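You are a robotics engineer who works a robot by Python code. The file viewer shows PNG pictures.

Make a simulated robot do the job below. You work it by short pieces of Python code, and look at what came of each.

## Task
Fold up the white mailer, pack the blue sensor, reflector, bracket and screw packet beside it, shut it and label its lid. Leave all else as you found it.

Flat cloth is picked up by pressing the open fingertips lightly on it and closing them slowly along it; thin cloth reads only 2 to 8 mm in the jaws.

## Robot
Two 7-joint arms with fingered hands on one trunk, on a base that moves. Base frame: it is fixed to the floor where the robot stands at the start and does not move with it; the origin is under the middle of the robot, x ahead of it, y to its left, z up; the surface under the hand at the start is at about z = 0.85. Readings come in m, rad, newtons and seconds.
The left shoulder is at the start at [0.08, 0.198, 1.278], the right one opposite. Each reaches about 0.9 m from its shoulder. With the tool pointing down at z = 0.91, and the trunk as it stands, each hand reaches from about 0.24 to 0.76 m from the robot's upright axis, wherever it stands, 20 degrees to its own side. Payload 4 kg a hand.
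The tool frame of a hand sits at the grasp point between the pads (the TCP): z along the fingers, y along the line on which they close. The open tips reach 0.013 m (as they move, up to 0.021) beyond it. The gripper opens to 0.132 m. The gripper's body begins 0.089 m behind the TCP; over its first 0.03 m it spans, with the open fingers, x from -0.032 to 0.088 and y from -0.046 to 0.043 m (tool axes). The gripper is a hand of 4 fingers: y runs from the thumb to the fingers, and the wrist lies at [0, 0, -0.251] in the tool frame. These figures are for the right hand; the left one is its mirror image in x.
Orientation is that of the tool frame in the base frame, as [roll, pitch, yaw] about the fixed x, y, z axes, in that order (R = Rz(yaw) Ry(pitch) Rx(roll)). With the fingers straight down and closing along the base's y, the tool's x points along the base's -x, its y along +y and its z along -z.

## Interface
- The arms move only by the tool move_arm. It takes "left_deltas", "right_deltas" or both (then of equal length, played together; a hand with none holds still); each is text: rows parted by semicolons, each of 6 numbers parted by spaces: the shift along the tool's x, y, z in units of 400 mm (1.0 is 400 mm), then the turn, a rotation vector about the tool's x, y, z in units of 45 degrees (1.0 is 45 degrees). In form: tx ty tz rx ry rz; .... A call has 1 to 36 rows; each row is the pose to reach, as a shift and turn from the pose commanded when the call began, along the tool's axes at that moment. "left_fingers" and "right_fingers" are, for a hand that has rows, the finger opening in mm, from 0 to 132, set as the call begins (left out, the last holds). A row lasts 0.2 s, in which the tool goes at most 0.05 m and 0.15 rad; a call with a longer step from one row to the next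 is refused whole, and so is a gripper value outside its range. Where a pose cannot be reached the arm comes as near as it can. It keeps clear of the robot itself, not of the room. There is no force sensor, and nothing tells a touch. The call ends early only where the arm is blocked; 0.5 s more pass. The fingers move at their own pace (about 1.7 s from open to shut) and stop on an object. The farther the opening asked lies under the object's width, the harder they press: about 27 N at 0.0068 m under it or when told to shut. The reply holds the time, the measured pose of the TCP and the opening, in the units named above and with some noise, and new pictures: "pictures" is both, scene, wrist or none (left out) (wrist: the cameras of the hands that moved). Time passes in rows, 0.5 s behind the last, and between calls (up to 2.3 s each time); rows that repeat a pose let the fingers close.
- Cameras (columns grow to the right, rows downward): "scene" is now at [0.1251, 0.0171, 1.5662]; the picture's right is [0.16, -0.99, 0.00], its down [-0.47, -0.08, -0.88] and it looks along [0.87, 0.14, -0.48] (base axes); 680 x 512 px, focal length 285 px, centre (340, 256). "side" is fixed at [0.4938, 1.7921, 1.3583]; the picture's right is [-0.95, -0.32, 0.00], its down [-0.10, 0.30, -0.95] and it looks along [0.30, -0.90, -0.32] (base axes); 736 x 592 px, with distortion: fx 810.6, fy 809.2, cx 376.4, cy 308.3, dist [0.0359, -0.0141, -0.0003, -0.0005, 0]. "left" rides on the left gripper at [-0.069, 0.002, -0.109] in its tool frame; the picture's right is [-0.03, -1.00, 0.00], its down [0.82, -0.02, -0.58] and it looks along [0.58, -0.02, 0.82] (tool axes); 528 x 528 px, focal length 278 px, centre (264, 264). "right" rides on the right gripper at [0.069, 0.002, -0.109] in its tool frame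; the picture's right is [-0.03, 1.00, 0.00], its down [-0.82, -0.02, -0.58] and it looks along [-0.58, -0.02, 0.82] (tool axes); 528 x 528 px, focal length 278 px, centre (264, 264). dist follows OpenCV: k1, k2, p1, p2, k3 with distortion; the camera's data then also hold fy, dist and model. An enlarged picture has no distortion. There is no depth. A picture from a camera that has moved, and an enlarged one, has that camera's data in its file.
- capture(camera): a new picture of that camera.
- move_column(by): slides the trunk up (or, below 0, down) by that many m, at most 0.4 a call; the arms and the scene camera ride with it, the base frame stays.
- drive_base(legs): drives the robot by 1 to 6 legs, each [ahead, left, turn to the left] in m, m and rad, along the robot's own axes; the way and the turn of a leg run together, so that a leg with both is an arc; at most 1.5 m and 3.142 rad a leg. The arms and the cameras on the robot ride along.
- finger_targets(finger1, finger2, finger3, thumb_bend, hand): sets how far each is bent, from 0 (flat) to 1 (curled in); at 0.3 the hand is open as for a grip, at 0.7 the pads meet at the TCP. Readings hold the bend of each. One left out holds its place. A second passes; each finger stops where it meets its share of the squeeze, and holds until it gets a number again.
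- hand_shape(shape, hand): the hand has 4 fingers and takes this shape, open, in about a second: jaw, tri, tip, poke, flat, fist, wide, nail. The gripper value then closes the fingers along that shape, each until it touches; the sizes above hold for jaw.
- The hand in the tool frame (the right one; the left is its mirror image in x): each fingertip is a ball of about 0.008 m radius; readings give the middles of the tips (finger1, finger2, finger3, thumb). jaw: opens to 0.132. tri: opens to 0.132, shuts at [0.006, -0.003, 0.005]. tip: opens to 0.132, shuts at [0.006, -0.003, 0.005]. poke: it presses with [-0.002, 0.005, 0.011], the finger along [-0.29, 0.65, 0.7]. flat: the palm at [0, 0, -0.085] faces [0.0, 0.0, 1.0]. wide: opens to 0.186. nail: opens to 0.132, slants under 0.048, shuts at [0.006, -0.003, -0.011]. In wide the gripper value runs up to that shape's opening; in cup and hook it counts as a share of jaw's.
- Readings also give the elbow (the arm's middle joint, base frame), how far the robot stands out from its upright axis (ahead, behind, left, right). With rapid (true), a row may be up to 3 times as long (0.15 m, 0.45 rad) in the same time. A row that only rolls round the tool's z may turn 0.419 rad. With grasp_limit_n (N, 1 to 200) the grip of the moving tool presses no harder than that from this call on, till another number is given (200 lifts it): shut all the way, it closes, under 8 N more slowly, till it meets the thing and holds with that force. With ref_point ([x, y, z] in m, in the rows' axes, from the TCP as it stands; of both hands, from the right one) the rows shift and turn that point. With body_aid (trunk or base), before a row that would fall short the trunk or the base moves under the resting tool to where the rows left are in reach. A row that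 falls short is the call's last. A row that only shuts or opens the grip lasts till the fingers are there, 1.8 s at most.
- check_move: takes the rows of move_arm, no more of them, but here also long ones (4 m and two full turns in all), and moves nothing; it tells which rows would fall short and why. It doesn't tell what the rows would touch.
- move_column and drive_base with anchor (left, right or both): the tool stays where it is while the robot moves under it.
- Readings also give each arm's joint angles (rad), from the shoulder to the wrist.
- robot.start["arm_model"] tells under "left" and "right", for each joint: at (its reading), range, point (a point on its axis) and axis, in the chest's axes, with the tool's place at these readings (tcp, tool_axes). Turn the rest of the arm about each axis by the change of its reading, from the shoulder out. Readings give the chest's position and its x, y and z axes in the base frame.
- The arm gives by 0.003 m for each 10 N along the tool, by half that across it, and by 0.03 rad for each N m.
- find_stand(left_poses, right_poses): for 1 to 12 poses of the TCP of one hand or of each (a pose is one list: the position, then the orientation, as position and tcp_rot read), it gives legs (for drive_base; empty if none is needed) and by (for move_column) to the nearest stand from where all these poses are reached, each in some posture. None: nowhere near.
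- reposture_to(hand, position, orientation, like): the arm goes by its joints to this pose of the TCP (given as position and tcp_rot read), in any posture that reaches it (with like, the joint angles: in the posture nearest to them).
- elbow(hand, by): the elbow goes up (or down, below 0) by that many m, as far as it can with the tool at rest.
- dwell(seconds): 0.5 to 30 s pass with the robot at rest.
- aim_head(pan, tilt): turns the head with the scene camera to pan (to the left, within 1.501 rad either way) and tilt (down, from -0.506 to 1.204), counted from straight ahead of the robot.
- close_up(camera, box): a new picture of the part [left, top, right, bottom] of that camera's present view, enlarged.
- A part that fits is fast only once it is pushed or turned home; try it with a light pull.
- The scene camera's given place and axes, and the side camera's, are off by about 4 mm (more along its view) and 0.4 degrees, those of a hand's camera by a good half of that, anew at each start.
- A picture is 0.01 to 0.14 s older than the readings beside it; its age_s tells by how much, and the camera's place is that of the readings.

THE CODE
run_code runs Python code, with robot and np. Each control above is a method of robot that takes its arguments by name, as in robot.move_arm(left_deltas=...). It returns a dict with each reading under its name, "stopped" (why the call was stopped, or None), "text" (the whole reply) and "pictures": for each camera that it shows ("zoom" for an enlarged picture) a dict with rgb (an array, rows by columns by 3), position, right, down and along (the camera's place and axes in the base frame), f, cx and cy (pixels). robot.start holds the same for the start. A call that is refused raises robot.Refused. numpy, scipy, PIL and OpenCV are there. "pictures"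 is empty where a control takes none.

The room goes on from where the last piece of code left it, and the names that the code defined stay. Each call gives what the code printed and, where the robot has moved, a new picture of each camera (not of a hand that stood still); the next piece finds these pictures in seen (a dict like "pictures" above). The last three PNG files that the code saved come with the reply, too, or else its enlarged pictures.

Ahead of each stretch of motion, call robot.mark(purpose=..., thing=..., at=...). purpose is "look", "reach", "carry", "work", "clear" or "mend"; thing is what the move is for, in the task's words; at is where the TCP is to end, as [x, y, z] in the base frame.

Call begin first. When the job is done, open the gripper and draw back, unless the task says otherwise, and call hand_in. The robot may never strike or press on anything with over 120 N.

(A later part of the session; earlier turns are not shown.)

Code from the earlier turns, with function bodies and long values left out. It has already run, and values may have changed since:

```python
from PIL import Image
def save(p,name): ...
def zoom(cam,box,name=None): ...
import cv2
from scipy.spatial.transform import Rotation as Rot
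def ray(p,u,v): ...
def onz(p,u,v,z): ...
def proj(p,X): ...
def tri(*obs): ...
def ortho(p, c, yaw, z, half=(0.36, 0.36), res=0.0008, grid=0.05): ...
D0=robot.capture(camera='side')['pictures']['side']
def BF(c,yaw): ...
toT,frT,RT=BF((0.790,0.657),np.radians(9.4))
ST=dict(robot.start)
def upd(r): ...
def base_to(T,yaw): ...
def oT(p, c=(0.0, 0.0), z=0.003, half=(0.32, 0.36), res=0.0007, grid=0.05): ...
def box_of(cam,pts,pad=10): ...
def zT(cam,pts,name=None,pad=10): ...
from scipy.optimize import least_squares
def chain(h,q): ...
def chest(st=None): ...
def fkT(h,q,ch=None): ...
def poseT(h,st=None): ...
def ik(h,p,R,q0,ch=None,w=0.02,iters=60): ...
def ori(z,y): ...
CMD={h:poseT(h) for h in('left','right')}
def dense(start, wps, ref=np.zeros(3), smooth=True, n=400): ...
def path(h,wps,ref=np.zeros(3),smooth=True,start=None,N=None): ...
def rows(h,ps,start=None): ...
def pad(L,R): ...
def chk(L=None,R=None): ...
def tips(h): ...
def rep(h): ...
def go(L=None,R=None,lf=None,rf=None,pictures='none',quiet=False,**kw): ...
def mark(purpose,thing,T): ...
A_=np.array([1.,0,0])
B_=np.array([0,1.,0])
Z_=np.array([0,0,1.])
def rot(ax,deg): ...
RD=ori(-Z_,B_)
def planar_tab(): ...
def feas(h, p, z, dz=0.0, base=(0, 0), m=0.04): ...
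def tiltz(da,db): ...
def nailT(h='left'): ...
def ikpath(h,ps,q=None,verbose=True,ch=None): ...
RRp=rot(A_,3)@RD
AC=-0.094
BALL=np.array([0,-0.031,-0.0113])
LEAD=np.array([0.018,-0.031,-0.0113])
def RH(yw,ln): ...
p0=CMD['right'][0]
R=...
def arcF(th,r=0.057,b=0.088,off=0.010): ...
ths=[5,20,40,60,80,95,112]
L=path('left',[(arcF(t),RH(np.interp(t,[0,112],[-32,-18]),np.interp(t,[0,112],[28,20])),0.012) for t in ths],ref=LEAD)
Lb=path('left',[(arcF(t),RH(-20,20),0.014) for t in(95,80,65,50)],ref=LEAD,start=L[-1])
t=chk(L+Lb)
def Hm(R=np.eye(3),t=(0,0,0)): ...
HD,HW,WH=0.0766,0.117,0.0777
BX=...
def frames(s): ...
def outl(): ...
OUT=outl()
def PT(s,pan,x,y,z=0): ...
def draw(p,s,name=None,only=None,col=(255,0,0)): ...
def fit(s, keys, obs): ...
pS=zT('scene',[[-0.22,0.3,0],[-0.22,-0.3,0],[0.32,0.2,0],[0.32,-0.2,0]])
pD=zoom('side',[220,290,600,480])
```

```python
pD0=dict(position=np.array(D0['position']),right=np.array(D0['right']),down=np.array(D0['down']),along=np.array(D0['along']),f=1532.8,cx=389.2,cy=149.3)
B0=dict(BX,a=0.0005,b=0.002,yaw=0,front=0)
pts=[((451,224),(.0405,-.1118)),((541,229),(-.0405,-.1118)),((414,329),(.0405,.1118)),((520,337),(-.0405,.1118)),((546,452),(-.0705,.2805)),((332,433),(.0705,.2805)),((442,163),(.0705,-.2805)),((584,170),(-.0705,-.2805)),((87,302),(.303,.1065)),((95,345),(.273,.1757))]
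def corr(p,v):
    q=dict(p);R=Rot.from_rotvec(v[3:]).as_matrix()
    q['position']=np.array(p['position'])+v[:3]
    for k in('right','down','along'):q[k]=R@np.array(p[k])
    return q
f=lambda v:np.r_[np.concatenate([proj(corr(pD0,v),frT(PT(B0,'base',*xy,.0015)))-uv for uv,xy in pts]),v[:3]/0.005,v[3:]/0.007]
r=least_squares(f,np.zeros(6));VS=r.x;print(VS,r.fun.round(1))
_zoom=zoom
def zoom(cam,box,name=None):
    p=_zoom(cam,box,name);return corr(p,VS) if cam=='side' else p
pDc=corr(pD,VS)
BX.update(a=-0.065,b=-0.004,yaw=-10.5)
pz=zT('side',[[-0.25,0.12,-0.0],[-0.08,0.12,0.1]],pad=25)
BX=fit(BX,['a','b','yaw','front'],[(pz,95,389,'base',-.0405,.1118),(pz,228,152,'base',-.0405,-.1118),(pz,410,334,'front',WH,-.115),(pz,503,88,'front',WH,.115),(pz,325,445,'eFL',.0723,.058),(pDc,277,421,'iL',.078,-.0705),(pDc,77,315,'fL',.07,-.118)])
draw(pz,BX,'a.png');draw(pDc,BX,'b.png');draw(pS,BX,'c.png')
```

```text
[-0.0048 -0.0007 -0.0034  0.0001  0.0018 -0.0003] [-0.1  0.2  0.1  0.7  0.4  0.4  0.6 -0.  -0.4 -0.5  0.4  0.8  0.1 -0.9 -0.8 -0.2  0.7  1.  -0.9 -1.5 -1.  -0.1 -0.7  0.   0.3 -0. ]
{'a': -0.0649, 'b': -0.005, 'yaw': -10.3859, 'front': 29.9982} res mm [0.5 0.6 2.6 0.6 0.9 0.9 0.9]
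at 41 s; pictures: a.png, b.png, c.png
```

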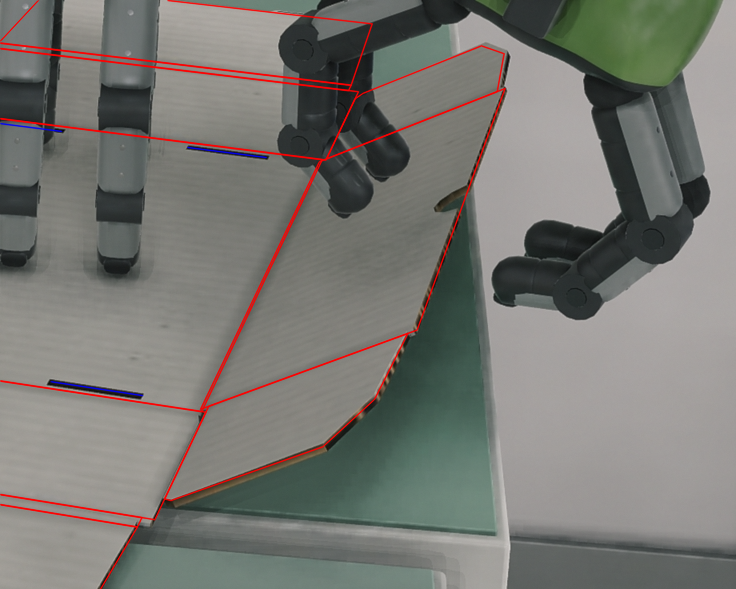

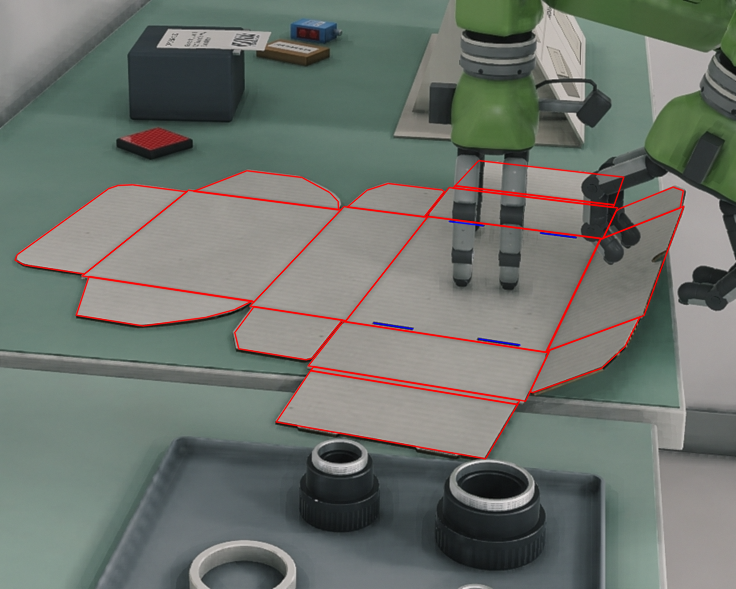

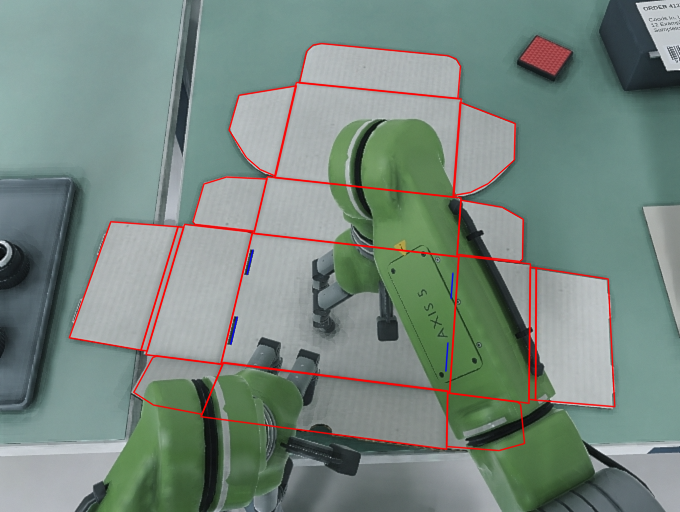

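```python
def bp(x,y,z=0,s=None):
    s=s or BX;return np.array([s['a'],s['b'],0])+rot(Z_,s['yaw'])@np.array([x,y,z])
def bR(s=None):return rot(Z_,(s or BX)['yaw'])
def arcF(th,r=0.063,b=0.078,off=0.011):
    t=np.radians(th);return bp(-HD-r*np.cos(t)-off*np.sin(t),b,0.002+r*np.sin(t)-off*np.cos(t))
p0=CMD['right'][0]
R=path('right',[(p0+[0.006,0,0.011],RD,0.008),(bp(0.038,-0.033,0.022),bR()@RD,0.008),(bp(0.042,-0.033,0.012),bR()@RD,0.005),(bp(0.042,-0.033,0.0055),bR()@RD,0.003)])
L=path('left',[(arcF(18,r=0.075),RH(-20,20),0.02),(arcF(24,r=0.063),RH(-18,20),0.01)],ref=BALL,N=len(R))
ths=[40,60,80,100,115,130]
L2=path('left',[(arcF(t),RH(-14,np.interp(t,[30,130],[20,14])),0.012) for t in ths],ref=BALL,start=L[-1])
o=ikpath('left',L+L2);t=chk(L+L2,R)
if 'every row' in t:
    mark('work','white mailer',L2[-1][0])
    r=go(L+L2,R,rf=132);pz=zT('side',[[-0.25,0.12,-0.0],[-0.03,0.12,0.1]],pad=25);draw(pz,dict(BX,front=130),'a.png')
```

```text
max err 0.0002 
 min [-0.55 -0.59  0.25  1.79  2.34  1.77  2.45] 
 max [-0.33 -0.2   0.42  2.19  2.58  2.2   2.74] 
 end [-0.33 -0.2   0.41  1.79  2.35  2.19  2.45]
20 rows: every row is in reach
left fingertips at the last pose, as now bent (base frame): [[0.74, 0.696, 0.923], [0.744, 0.732, 0.923], [0.684, 0.737, 0.908], [0.681, 0.701, 0.908]]
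right fingertips at the last pose, as now bent (base frame): [[0.749, 0.662, 0.852], [0.785, 0.662, 0.852], [0.783, 0.549, 0.852], [0.746, 0.55, 0.852]]
TEXT ["left joints allow a turn about the tool's z of: [5.585, -0.524]", "right joints allow a turn about the tool's z of: [1.745, -4.363]"]
left at [-0.065   0.07    0.0568] err mm [-2.2053 -1.8366  2.9333] rot err [ 0.0033 -0.0031  0.0045] open 0.0446 
 q [-0.351, -0.215, 0.414, 1.81, 2.334, 2.199, 2.468] elbow [-0.399  0.186  0.203] 
 tips tool [[-0.0175, 0.0302, -0.0116], [0.0186, 0.0315, -0.0109], [0.0183, -0.0316, -0.0108], [-0.0181, -0.0292, -0.0107]] 
 tips T [[-43.5, 46.6, 75.4], [-33.6, 81.3, 75.1], [-93.0, 95.6, 59.6], [-99.4, 59.7, 60.0]]
right at [-0.0286 -0.0452  0.0144] err mm [ 1.0045 -0.1979  8.9   ] rot err [-0.0035 -0.0044 -0.0094] open 0.1304 
 q [-0.37, 0.161, 0.244, 1.438, 2.279, 2.327, 1.269] elbow [-0.3158 -0.1525  0.2181] 
 tips tool [[0.0171, 0.0755, 0.0049], [-0.018, 0.0757, 0.0045], [-0.0178, -0.0742, 0.0052], [0.0178, -0.0735, 0.0049]] 
 tips T [[-31.0, 32.1, 9.2], [3.5, 25.7, 9.8], [-25.1, -121.5, 9.5], [-60.0, -114.1, 9.6]]
at 46 s; pictures: scene, right, left, side, a.png
```

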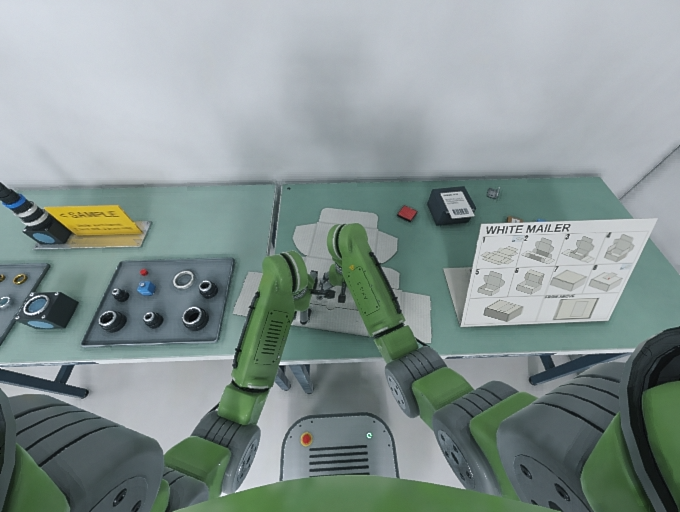

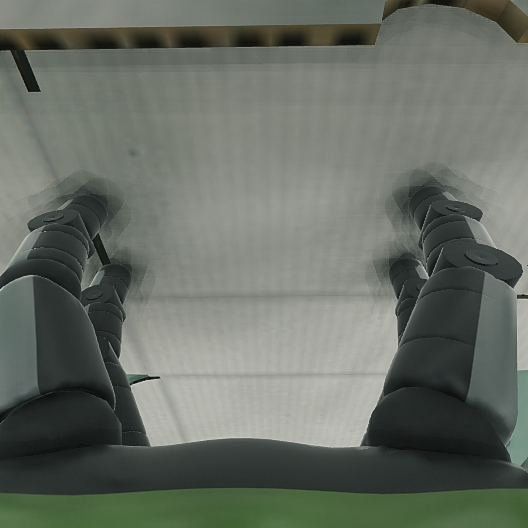

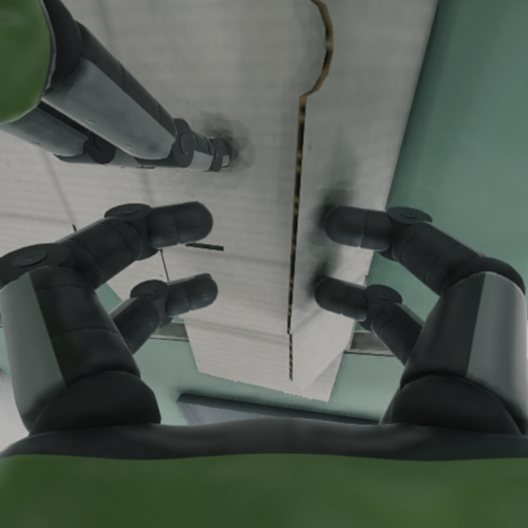

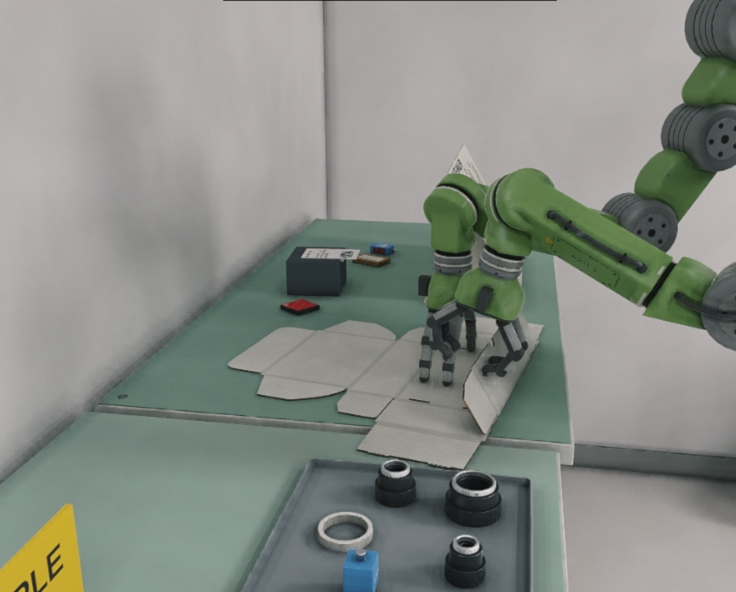

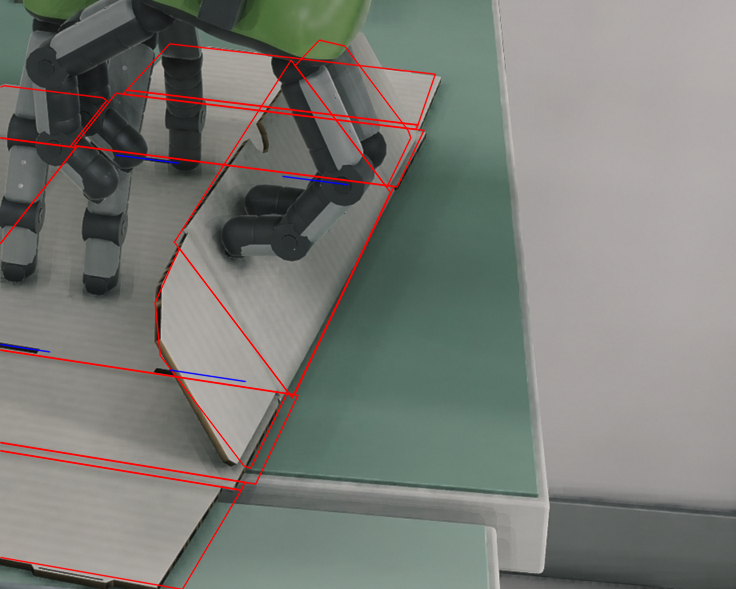

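```python
BX=fit(dict(BX,front=122),['a','b','yaw','front'],[(pz,441,76,'iR',.078,.0705),(pz,160,587,'oL',.0855,.074,0.0015),(pz,186,234,'front',WH,-.115,0),(pz,158,343,'eFL',.0723,.058,0),(pz,155,370,'base',-.025,.1118),(pz,425,132,'oR',.079,.078)][0:1]+[(pz,186,234,'front',WH,-.115,0),(pz,158,343,'eFL',.0723,.058,0),(pz,155,370,'base',-.025,.1118),(pz,425,132,'oR',.079,-.078)])
draw(pz,BX,'a.png')
```

```text
{'a': -0.0766, 'b': -0.0022, 'yaw': -27.5235, 'front': 94.1029} res mm [47.1 13.6 14.9 16.9 65.3]
at 46 s; pictures: a.png
```

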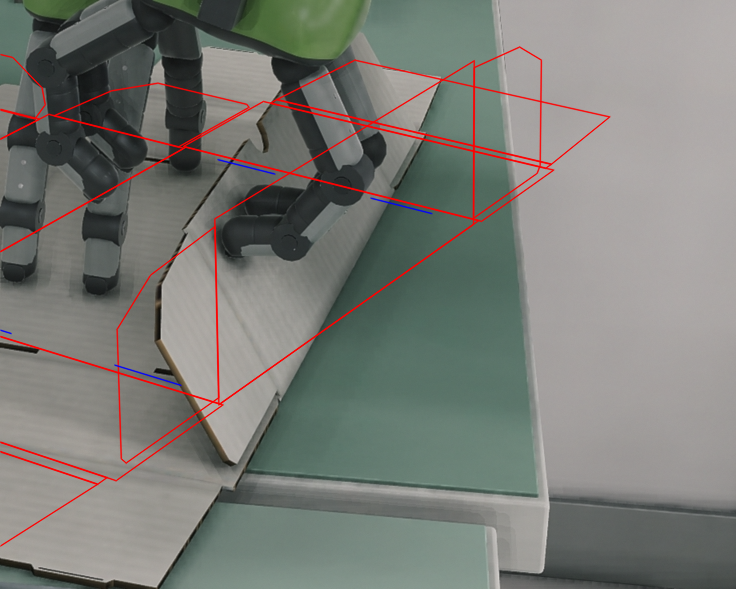

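```python
BX.update(a=-0.065,b=-0.004,yaw=-10.5,front=122)
BX=fit(BX,['a','b','yaw','front'],[(pz,441,76,'iR',.078,-.0705),(pz,186,234,'front',WH,-.115,0),(pz,158,343,'eFL',.0723,.058,0),(pz,155,370,'base',-.025,.1118),(pz,425,132,'oR',.079,-.078),(pz,235,487,'oL',.079,.078)])
L=path('left',[(arcF(137),RH(-14,14),0.008)],ref=BALL)
Lb=path('left',[(arcF(t),RH(-14,14),0.014) for t in(120,100,85,70)],ref=BALL,start=L[-1])
t=chk(L+Lb)
if 'every row' in t:
    r=go(L,quiet=True);pz1=zT('side',[[-0.25,0.12,-0.0],[-0.03,0.12,0.1]],pad=25);draw(pz1,dict(BX,front=133),'a.png')
    r=go(Lb);pz=zT('side',[[-0.25,0.12,-0.0],[-0.03,0.12,0.1]],pad=25);draw(pz,dict(BX,front=90),'b.png')
```

```text
{'a': -0.0621, 'b': -0.0031, 'yaw': -11.6201, 'front': 122.5514} res mm [0.6 2.  1.2 0.4 0.7 0.5]
8 rows: every row is in reach
left fingertips at the last pose, as now bent (base frame): [[0.681, 0.702, 0.923], [0.685, 0.738, 0.924], [0.625, 0.742, 0.909], [0.623, 0.707, 0.909]]
TEXT ["left joints allow a turn about the tool's z of: [5.585, -0.524]"]
TEXT ["left joints allow a turn about the tool's z of: [5.585, -0.524]"]
left at [-0.1222  0.085   0.0557] err mm [-1.3903 -2.239   1.7263] rot err [ 0.0019 -0.0007  0.0025] open 0.0444 
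 q [-0.37, -0.396, 0.419, 1.988, 2.325, 2.21, 2.48] elbow [-0.4534  0.2043  0.2015] 
 tips tool [[-0.0175, 0.0302, -0.0116], [0.0186, 0.0315, -0.0109], [0.0185, -0.0293, -0.0111], [-0.0177, -0.0314, -0.011]] 
 tips T [[-100.6, 61.6, 74.2], [-90.6, 96.3, 73.9], [-147.9, 110.4, 59.4], [-158.6, 75.7, 58.7]]
at 48 s; pictures: scene, left, side, a.png, b.png
```

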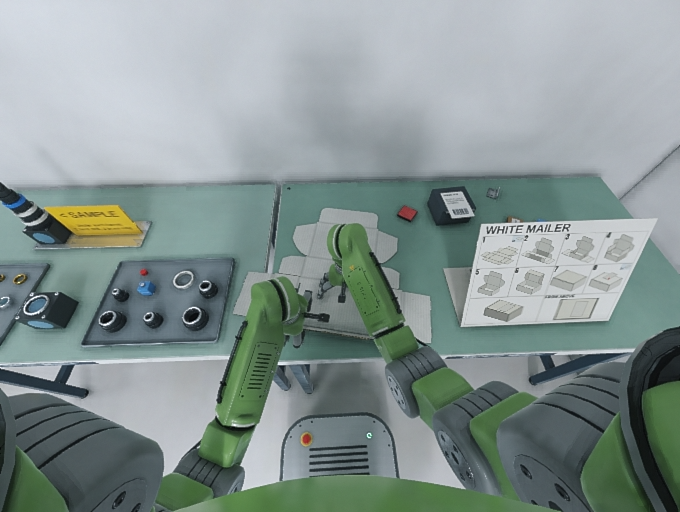

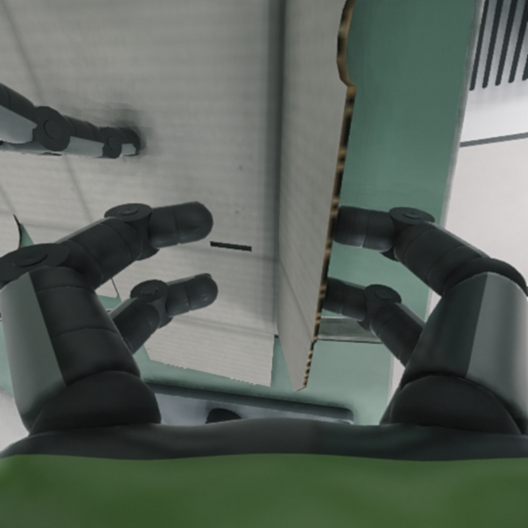

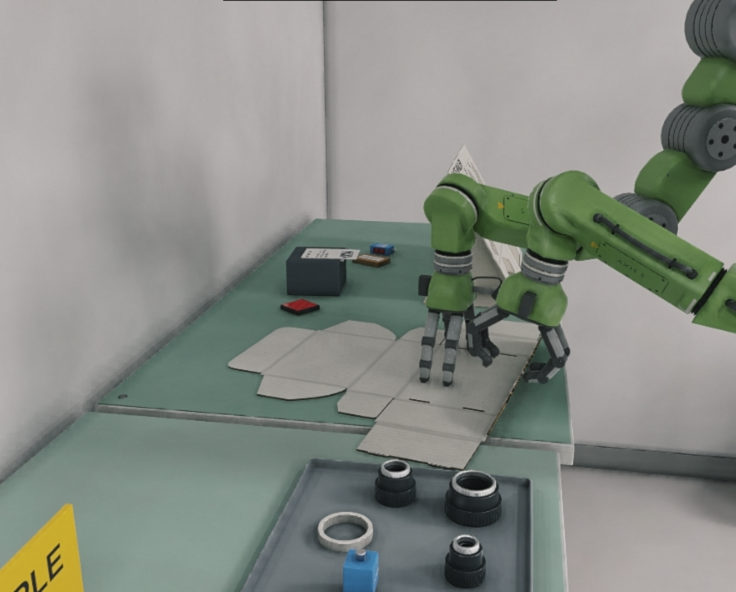

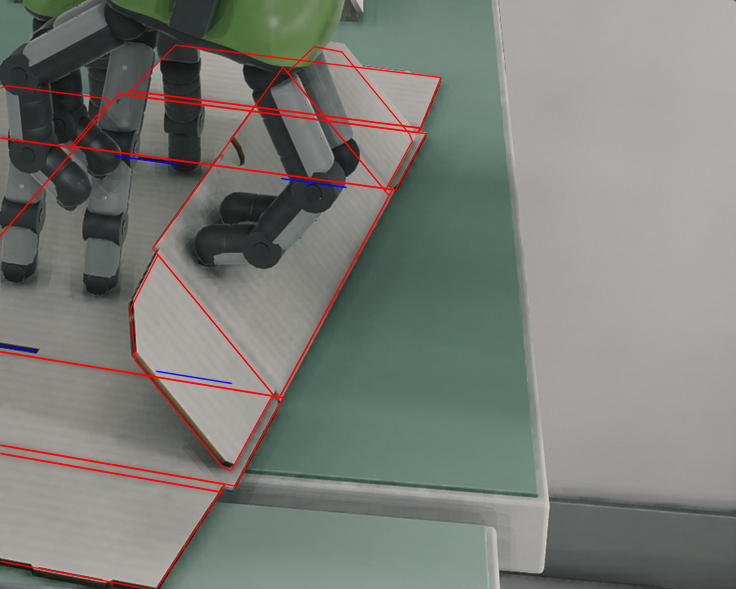

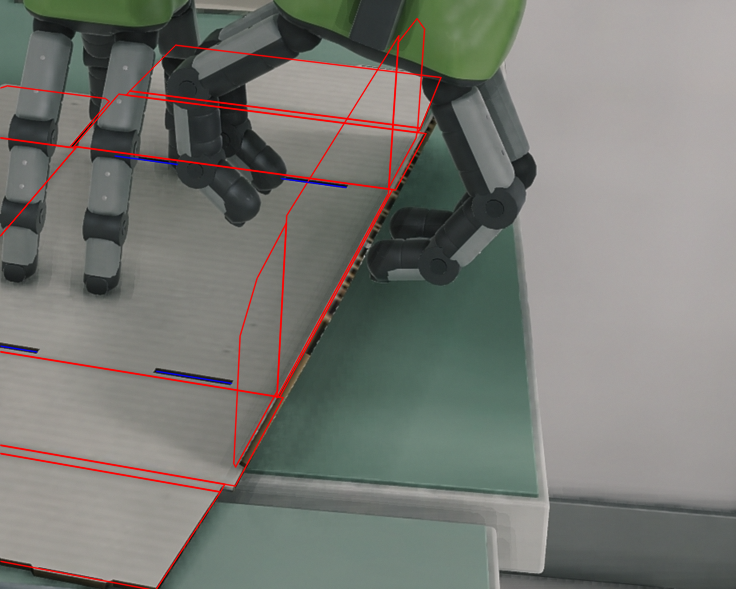

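```python
Lb=path('left',[(arcF(t),RH(-14,14),0.012) for t in(60,48)],ref=BALL)
r=go(Lb,quiet=True);pz=zT('side',[[-0.25,0.12,-0.0],[-0.03,0.12,0.1]],pad=25);draw(pz,dict(BX,front=60),'b.png');print(ST['clock'])
```

```text
TEXT ["left joints allow a turn about the tool's z of: [5.76, -0.349]"]
49.3
at 49 s; pictures: scene, left, side, b.png
```

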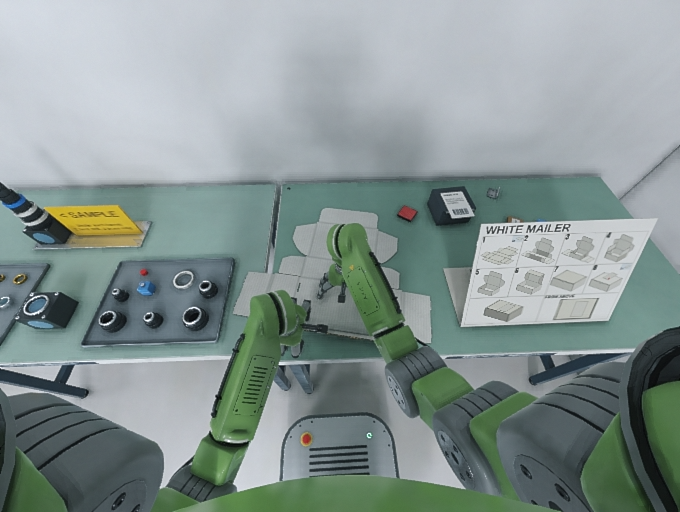

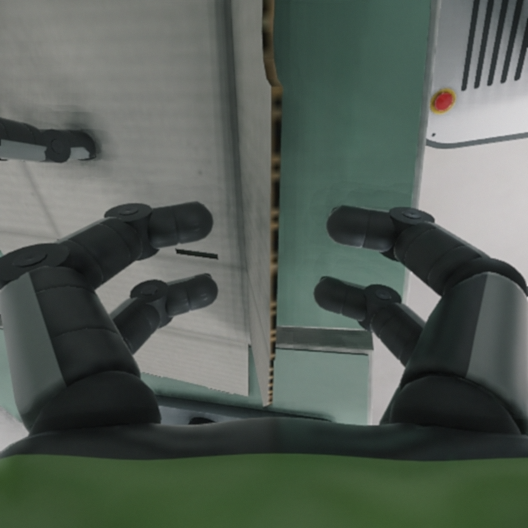

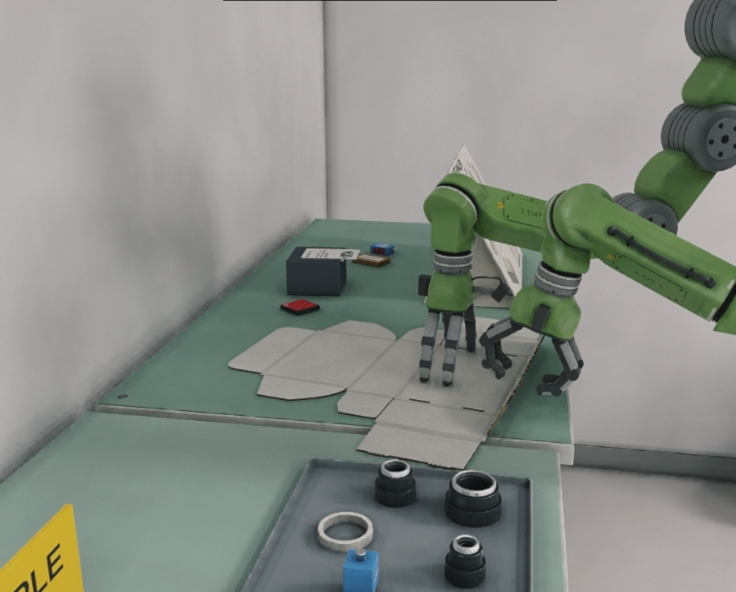

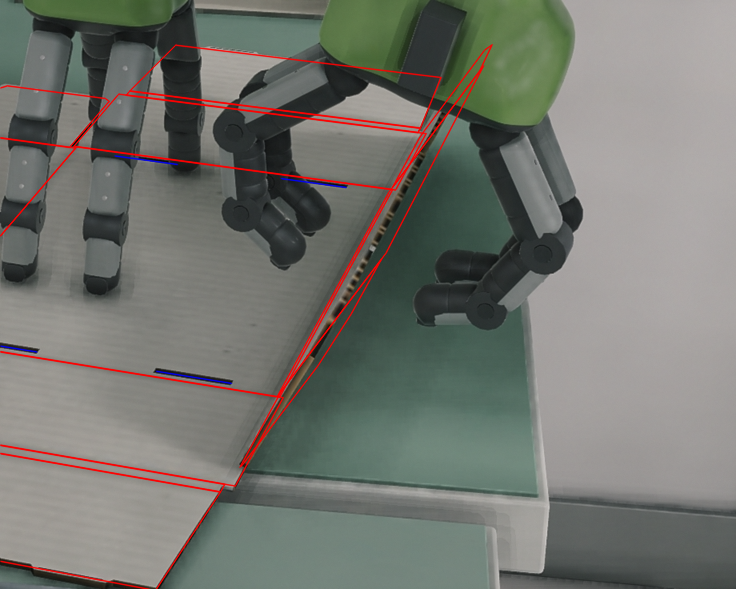

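```python
L=path('left',[(arcF(t,b=np.interp(t,[60,120],[0.08,0.094])),RH(-13,np.interp(t,[130,170],[14,18])),0.016 if t<135 else 0.008) for t in(65,85,105,125,138,150)],ref=BALL)
L2=path('left',[(arcF(t,b=0.094),RH(-13,np.interp(t,[130,170],[14,18])),0.006) for t in(160,170)],ref=BALL,start=L[-1])
t=chk(L+L2)
if 'every row' in t:
    mark('work','white mailer',L2[-1][0])
    r=go(L);pz=zT('side',[[-0.25,0.12,-0.0],[-0.0,0.12,0.1]],pad=25);draw(pz,dict(BX,front=147),'a.png')
```

```text
13 rows: every row is in reach
left fingertips at the last pose, as now bent (base frame): [[0.773, 0.715, 0.894], [0.776, 0.751, 0.894], [0.718, 0.755, 0.875], [0.715, 0.719, 0.875]]
TEXT ["left joints allow a turn about the tool's z of: [5.585, -0.524]"]
left at [-0.0394  0.0865  0.0466] err mm [-1.3728 -0.6376  5.8912] rot err [0.0039 0.008  0.003 ] open 0.0448 
 q [-0.281, -0.157, 0.367, 1.766, 2.403, 2.107, 2.477] elbow [-0.388   0.1819  0.2002] 
 tips tool [[-0.0175, 0.0302, -0.0116], [0.0186, 0.0315, -0.0109], [0.0188, -0.0316, -0.011], [-0.0183, -0.0292, -0.0106]] 
 tips T [[-17.9, 63.6, 65.8], [-8.5, 98.5, 65.6], [-67.8, 112.2, 48.8], [-73.7, 75.5, 49.0]]
at 52 s; pictures: scene, left, side, a.png
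```

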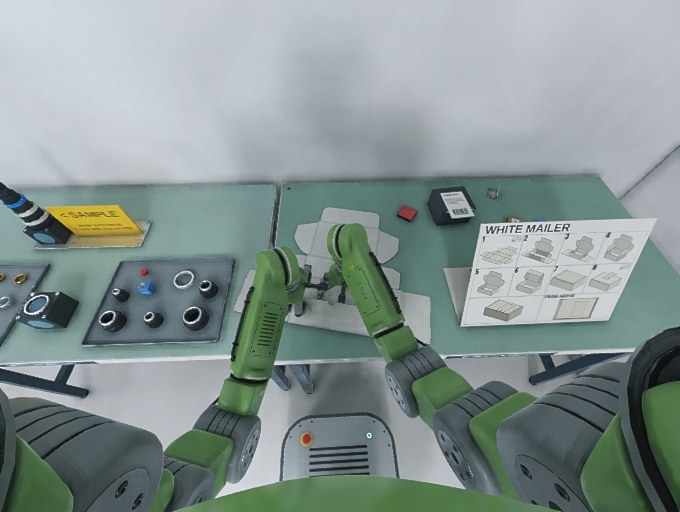

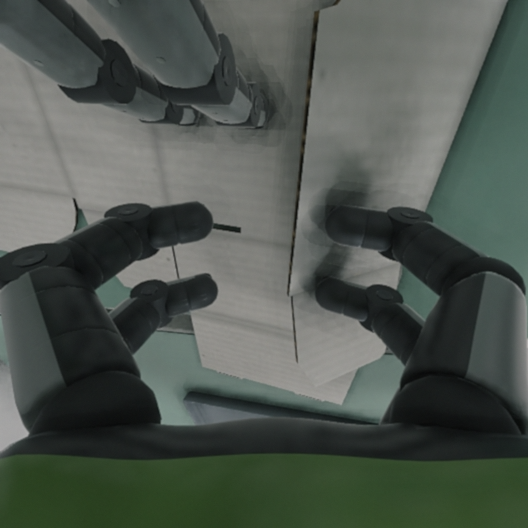

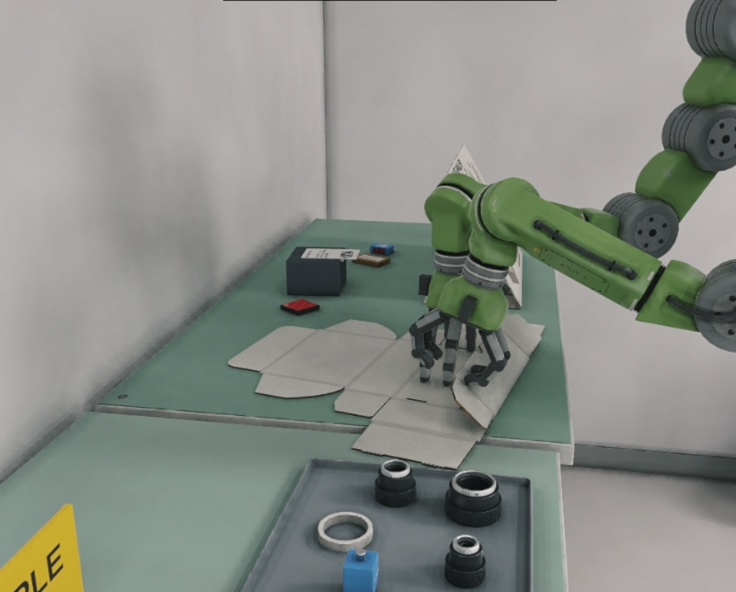

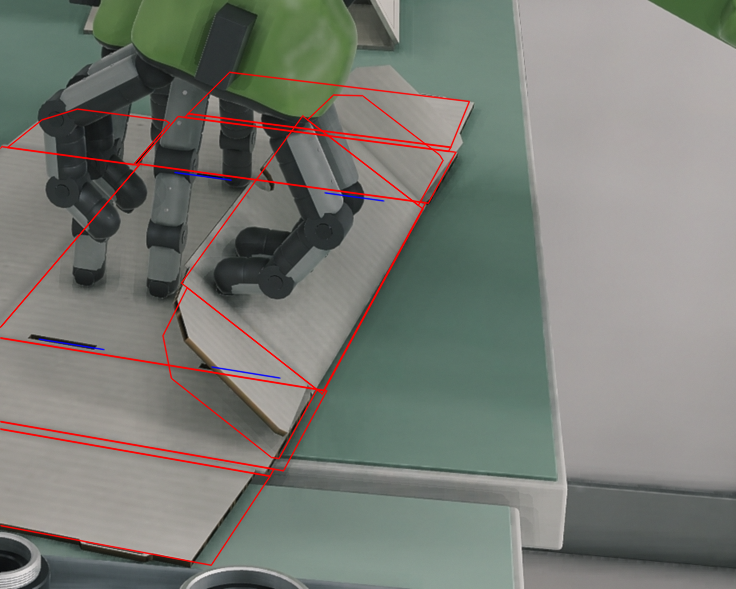

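```python
BX=fit(dict(BX,front=144,eFL=-20),['a','b','yaw','front','eFL'],[(pz,473,103,'iR',.078,-.0705),(pz,186,266,'front',WH,-.115,0),(pz,186,342,'eFL',.0723,.058,0),(pz,284,432,'eFL',.069,.003,0),(pz,64,342,'base',.0405,.1118),(pz,270,469,'oL',.079,.078),(pz,191,562,'iL',.078,.0705)])
draw(pz,BX,'a.png')
r=upd(robot.dwell(seconds=12));rep('left')
Lb=path('left',[(arcF(t,b=0.085),RH(-14,14),0.016) for t in(130,110,90,75,60)],ref=BALL)
r=go(Lb,quiet=True);pz=zT('side',[[-0.25,0.12,-0.0],[-0.0,0.12,0.1]],pad=25);draw(pz,dict(BX,front=70,eFL=0),'b.png')
```

```text
{'a': -0.0598, 'b': -0.0047, 'yaw': -12.6808, 'front': 141.0117, 'eFL': -10.0068} res mm [0.8 0.8 1.1 1.5 0.9 0.9 0.3]
left at [-0.0396  0.0853  0.0462] err mm [-1.5688 -1.8215  5.4912] rot err [-0.0007  0.006   0.001 ] open 0.0453 
 q [-0.281, -0.157, 0.365, 1.766, 2.409, 2.105, 2.477] elbow [-0.3871  0.1816  0.2003] 
 tips tool [[-0.0175, 0.0302, -0.0116], [0.0186, 0.0315, -0.0109], [0.0188, -0.0316, -0.011], [-0.0177, -0.031, -0.0104]] 
 tips T [[-18.2, 62.5, 65.6], [-8.7, 97.3, 65.2], [-67.9, 111.1, 48.2], [-75.4, 75.4, 47.9]]
TEXT ["left joints allow a turn about the tool's z of: [5.585, -0.524]"]
at 66 s; pictures: scene, left, side, a.png, b.png
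```

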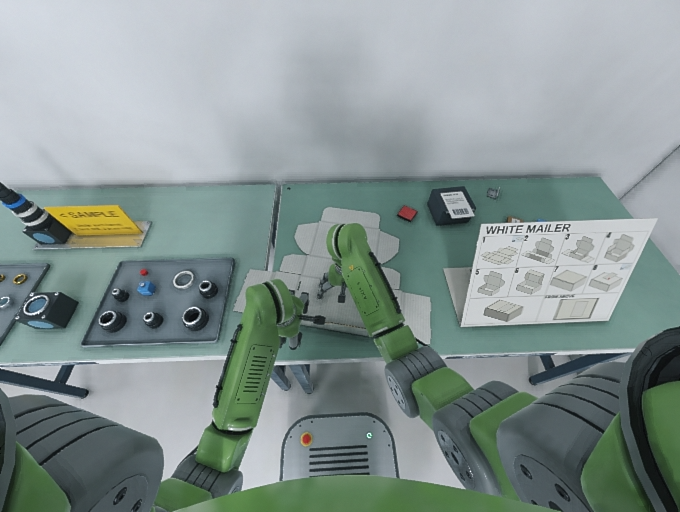

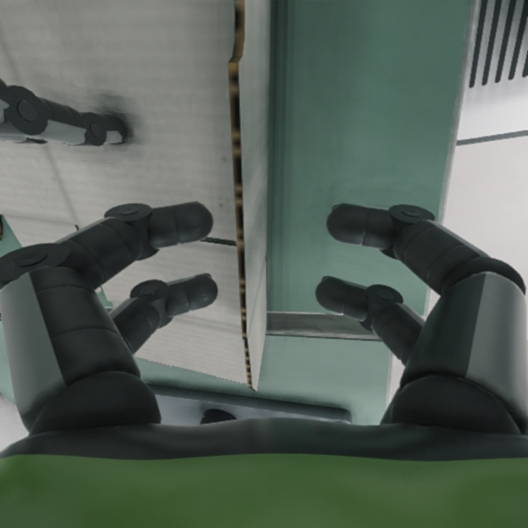

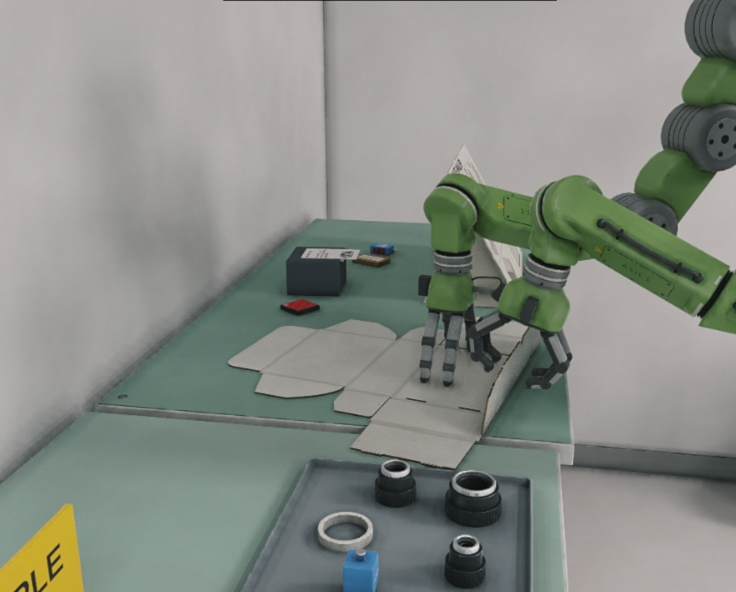

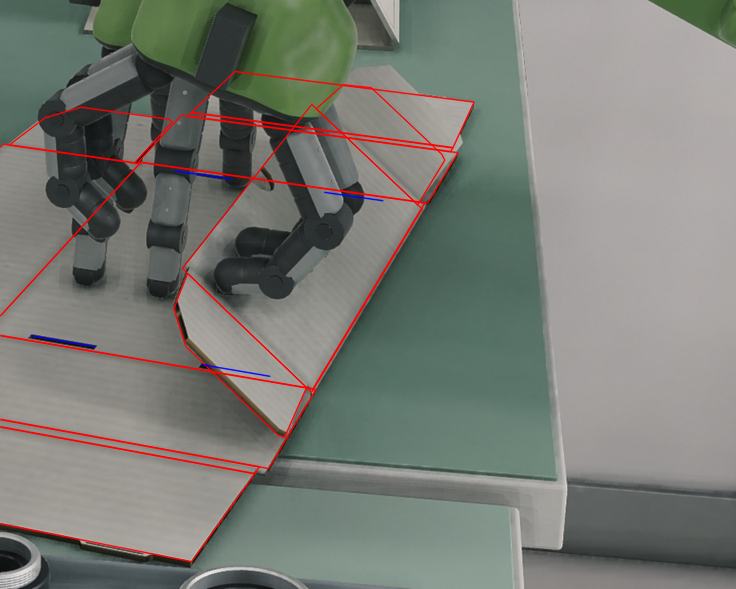

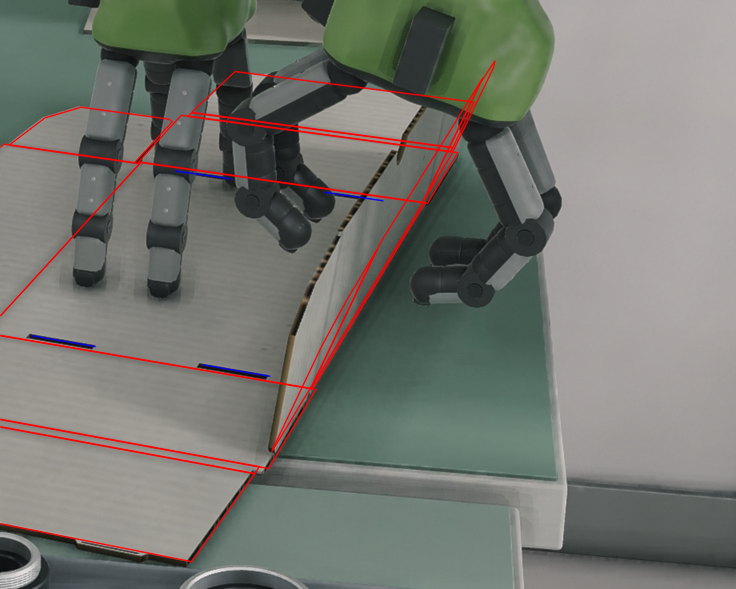

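```python
BX.update(eFL=0,front=81)
BX=fit(BX,['front'],[(pz,339,236,'front',WH,-.115,0),(pz,292,335,'eFL',.0723,.058,0)])
draw(pz,BX,'a.png')
r=upd(robot.dwell(seconds=6));pz=zT('side',[[-0.25,0.12,-0.0],[-0.0,0.12,0.1]],pad=25);draw(pz,BX,'b.png')
```

```text
{'front': 83.8561} res mm [3.3 0.7]
at 72 s; pictures: scene, side, a.png, b.png
```

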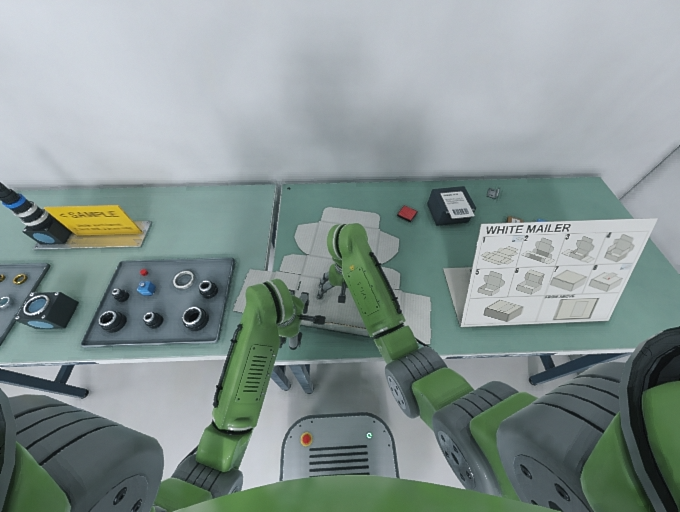

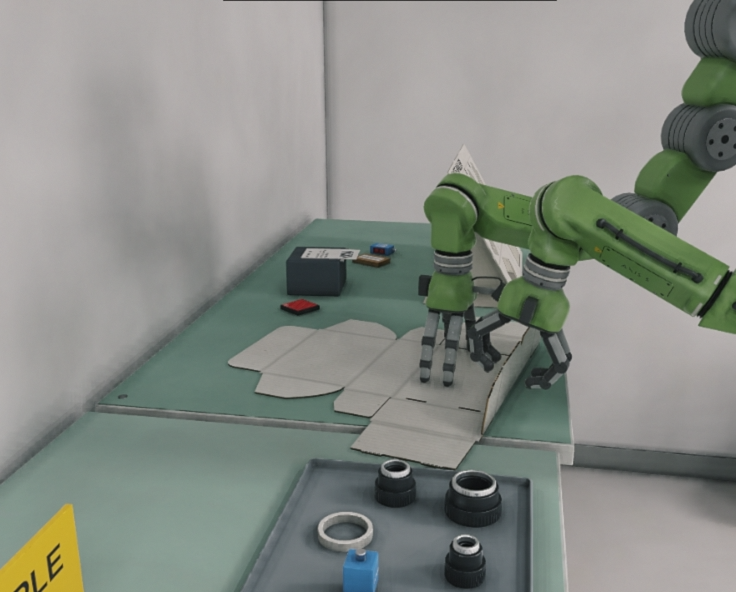

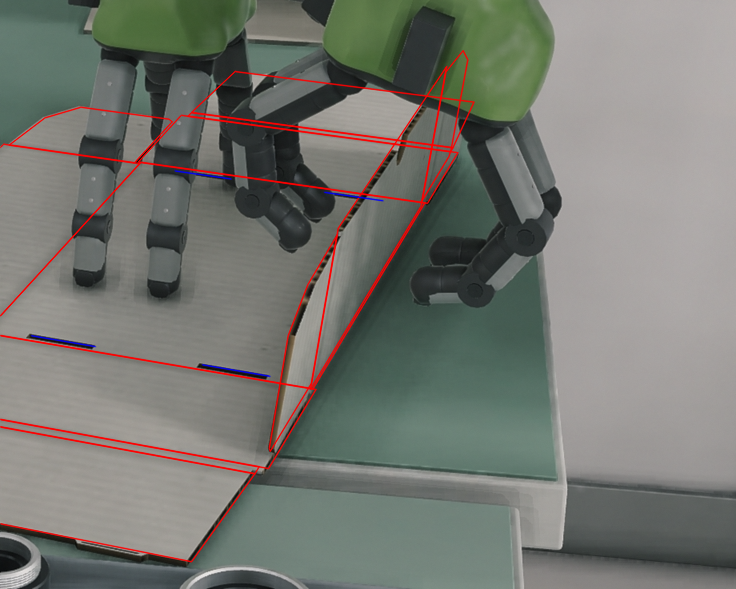

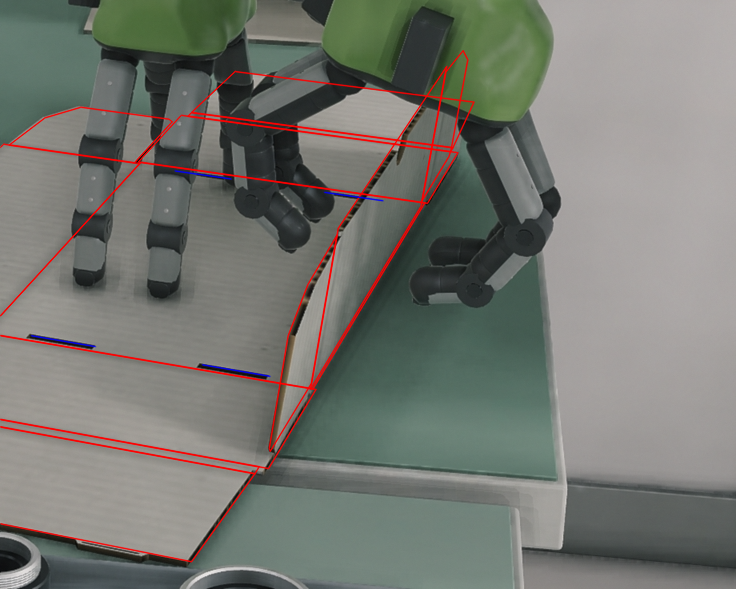

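```python
def finger_pts(h,op,shape='jaw'):
    # spheres (x,y,z,r) of the hand in the tool frame, op in m
    yt=op/2+0.008;zt=0.005;sl=np.radians(np.interp(op,[0,0.09,0.132],[38,25,3]))
    if shape=='nail':
        k=np.interp(op,[0.048,0.132],[1,0]);zt=0.005-0.016*k;sl=np.radians(3+67*k)
    tip=np.array([yt,zt]);k2=tip+0.024*np.array([np.sin(sl),-np.cos(sl)]);root=np.array([0.029,-0.088])
    d=k2-root;D=min(np.linalg.norm(d),0.0839);al=np.arccos((0.05**2+D*D-0.034**2)/(2*0.05*D));g=np.arctan2(d[0],d[1])+al
    k1=root+0.05*np.array([np.sin(g),np.cos(g)]);S=[]
    for p,q,r0,r1,n in((root,k1,.0115,.011,5),(k1,k2,.011,.0095,4),(k2,tip,.0095,.008,3)):
        for t in np.linspace(0,1,n+1)[1:]:
            c=p+(q-p)*t
            for sx in(1,-1):
                for sy in(1,-1):S.append((sx*0.018,sy*c[0],c[1],r0+(r1-r0)*t))
    m=1 if h=='right' else -1
    for x in(-0.02,0.02):
        for y in(-0.031,0,0.031):S+=[(x,y,-0.1,0.015),(x*.9,y*.8,-0.122,0.015)]
    S+=[(0,0,z,0.034) for z in(-0.14,-0.17,-0.2)]+[(0,0,-0.251,0.058),(m*0.071,0,-0.111,0.019),(m*0.045,0,-0.115,0.008),(-m*0.038,0,-0.107,0.012),(-m*0.038,0,-0.127,0.012)]
    return np.array(S)
def world_pts(h,pose,op,shape='jaw'):
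    S=finger_pts(h,op,shape);return S[:,:3]@pose[1].T+pose[0],S[:,3]
def dbox(P,lo,hi):
    d=np.maximum(np.maximum(np.array(lo)-P,P-np.array(hi)),0);return np.linalg.norm(d,axis=1)
def dstand(P):
    u=np.array([0.157,0.264]);Ln=np.linalg.norm(u);u/=Ln;q=P[:,[0,2]]-[-0.151,0];t=np.clip(q@u,0,Ln)
    d=np.linalg.norm(q-t[:,None]*u,axis=1);db=np.maximum(np.maximum(-0.78-P[:,1],P[:,1]+0.354),0)
    return np.minimum(np.hypot(d,db),np.minimum(dbox(P,(-0.15,-0.76,0),(0.052,-0.355,0.006)),dbox(P,(-0.03,-0.75,0),(0.035,-0.385,0.18))))
OBS={'table':lambda P:dbox(P,(-0.213,-1.09,-0.035),(0.45,1.2,0)),'tray':lambda P:dbox(P,(-0.16,0.30,0),(0.125,0.66,0.018)),
 'lens':lambda P:np.minimum(dbox(P,(-0.125,0.335,0),(0.028,0.42,0.055)),dbox(P,(-0.125,0.42,0),(0.1,0.64,0.06))),'stand':dstand}
def dpanel(P,F,o):
    Q=(P-F[:3,3])@F[:3,:3];o=np.array(o,np.float32)
    d=np.array([max(0,-cv2.pointPolygonTest(o*1000,(float(x*1000),float(y*1000)),True))/1000 for x,y in Q[:,:2]])
    return np.hypot(d,np.maximum(np.abs(Q[:,2])-0.0015,0))
def clear(h,ps,op,shape='jaw',s=None,pans=None,arm=True):
    out={};Q=ikpath(h,ps,verbose=False) if arm is True else arm
    for i,pose in enumerate(ps):
        P,r=world_pts(h,pose,op if np.isscalar(op) else op[i],shape)
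        if Q is not None:
            J=fkT(h,Q[i,:7])[2];W=pose[0]-0.251*pose[1][:,2]
            P=np.vstack([P,[J[3]+(W-J[3])*t for t in(0,.2,.4,.6,.8)],J[2],(J[2]+J[3])/2]);r=np.r_[r,.07,.05,.05,.05,.052,.07,.05]
        D={k:(f(P)-r).min() for k,f in OBS.items()}
        if s is not None:
            F=frames(s if isinstance(s,dict) else s[i]);D.update({k:(dpanel(P,F[k],OUT[k])-r).min() for k in(pans or OUT)})
        for k,v in D.items():
            if v<out.get(k,(9,))[0]:out[k]=(v,i)
    print(h,'ik err',None if Q is None else Q[:,7].max().round(4),{k:'%d@%d'%(round(v*1000),i) for k,(v,i) in out.items() if v<0.03})
    return Q
def bF(s):return frames(s)['base']
RG=ori(-Z_,-A_)
gp=PT(BX,'front',0.05,-0.02,0);RGw=bR()@rot(B_,-10)@RG
p0=CMD['right'][0]
R=[CMD['right']]*2+path('right',[(p0+[0,0,0.05],rot(Z_,10)@CMD['right'][1],0.025),(gp+[0.015,-0.015,0.062],rot(Z_,-18)@RGw,0.035),(gp-0.04*RGw[:,2],RGw,0.02),(gp,RGw,0.014)])
BT=dict(BX,a=-0.095,b=-0.012,yaw=13)
BU=dict(BT,roll=15,z=0.075)
def carry(s,lean):
    F=bF(s);return (PT(s,'front',0.05,-0.02,0),F[:3,:3]@rot(B_,-lean)@RG)
R2=path('right',[(*carry(dict(BX,roll=6,z=0.033,yaw=-8,a=-0.068),14),0.015),(*carry(BU,20),0.02)],start=R[-1])
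def KL(z,y,s=None):return bR(s or BT)@ori(z,y)
def inc(d):return (0,-np.cos(np.radians(d)),-np.sin(np.radians(d)))
p0=CMD['left'][0]
L=path('left',[(p0+[0,0.005,0.055],CMD['left'][1],0.025),((-0.04,0.21,0.15),KL(inc(65),A_,dict(yaw=3)),0.045),((0.04,0.27,0.15),KL(inc(48),A_),0.04)])
Q=clear('right',R,0.06,s=BX);Q2=ikpath('right',R2,q=Q[-1,:7]);clear('left',L,0.046,'nail',s=BX)
t=chk(L,R+R2)
```

```text
right ik err 0.0001 {'table': '-8@0', 'base': '-8@0', 'front': '13@9', 'back': '11@0', 'oR': '29@0'}
max err 0.0001 
 min [-0.76 -0.65  0.63  1.65  2.12  2.15 -0.38] 
 max [-0.49 -0.28  0.66  2.14  2.55  2.35  0.04] 
 end [-0.49 -0.65  0.64  2.14  2.55  2.15 -0.38]
left ik err 0.0002 {'front': '20@0', 'eFL': '24@0'}
24 rows: every row is in reach
left fingertips at the last pose, as now bent (base frame): [[0.815, 0.934, 1.022], [0.805, 0.959, 0.998], [0.748, 0.936, 0.998], [0.759, 0.91, 1.022]]
right fingertips at the last pose, as now bent (base frame): [[0.559, 0.568, 0.946], [0.546, 0.6, 0.956], [0.68, 0.641, 1.004], [0.693, 0.608, 0.995]]
at 72 s; pictures: scene, side
```

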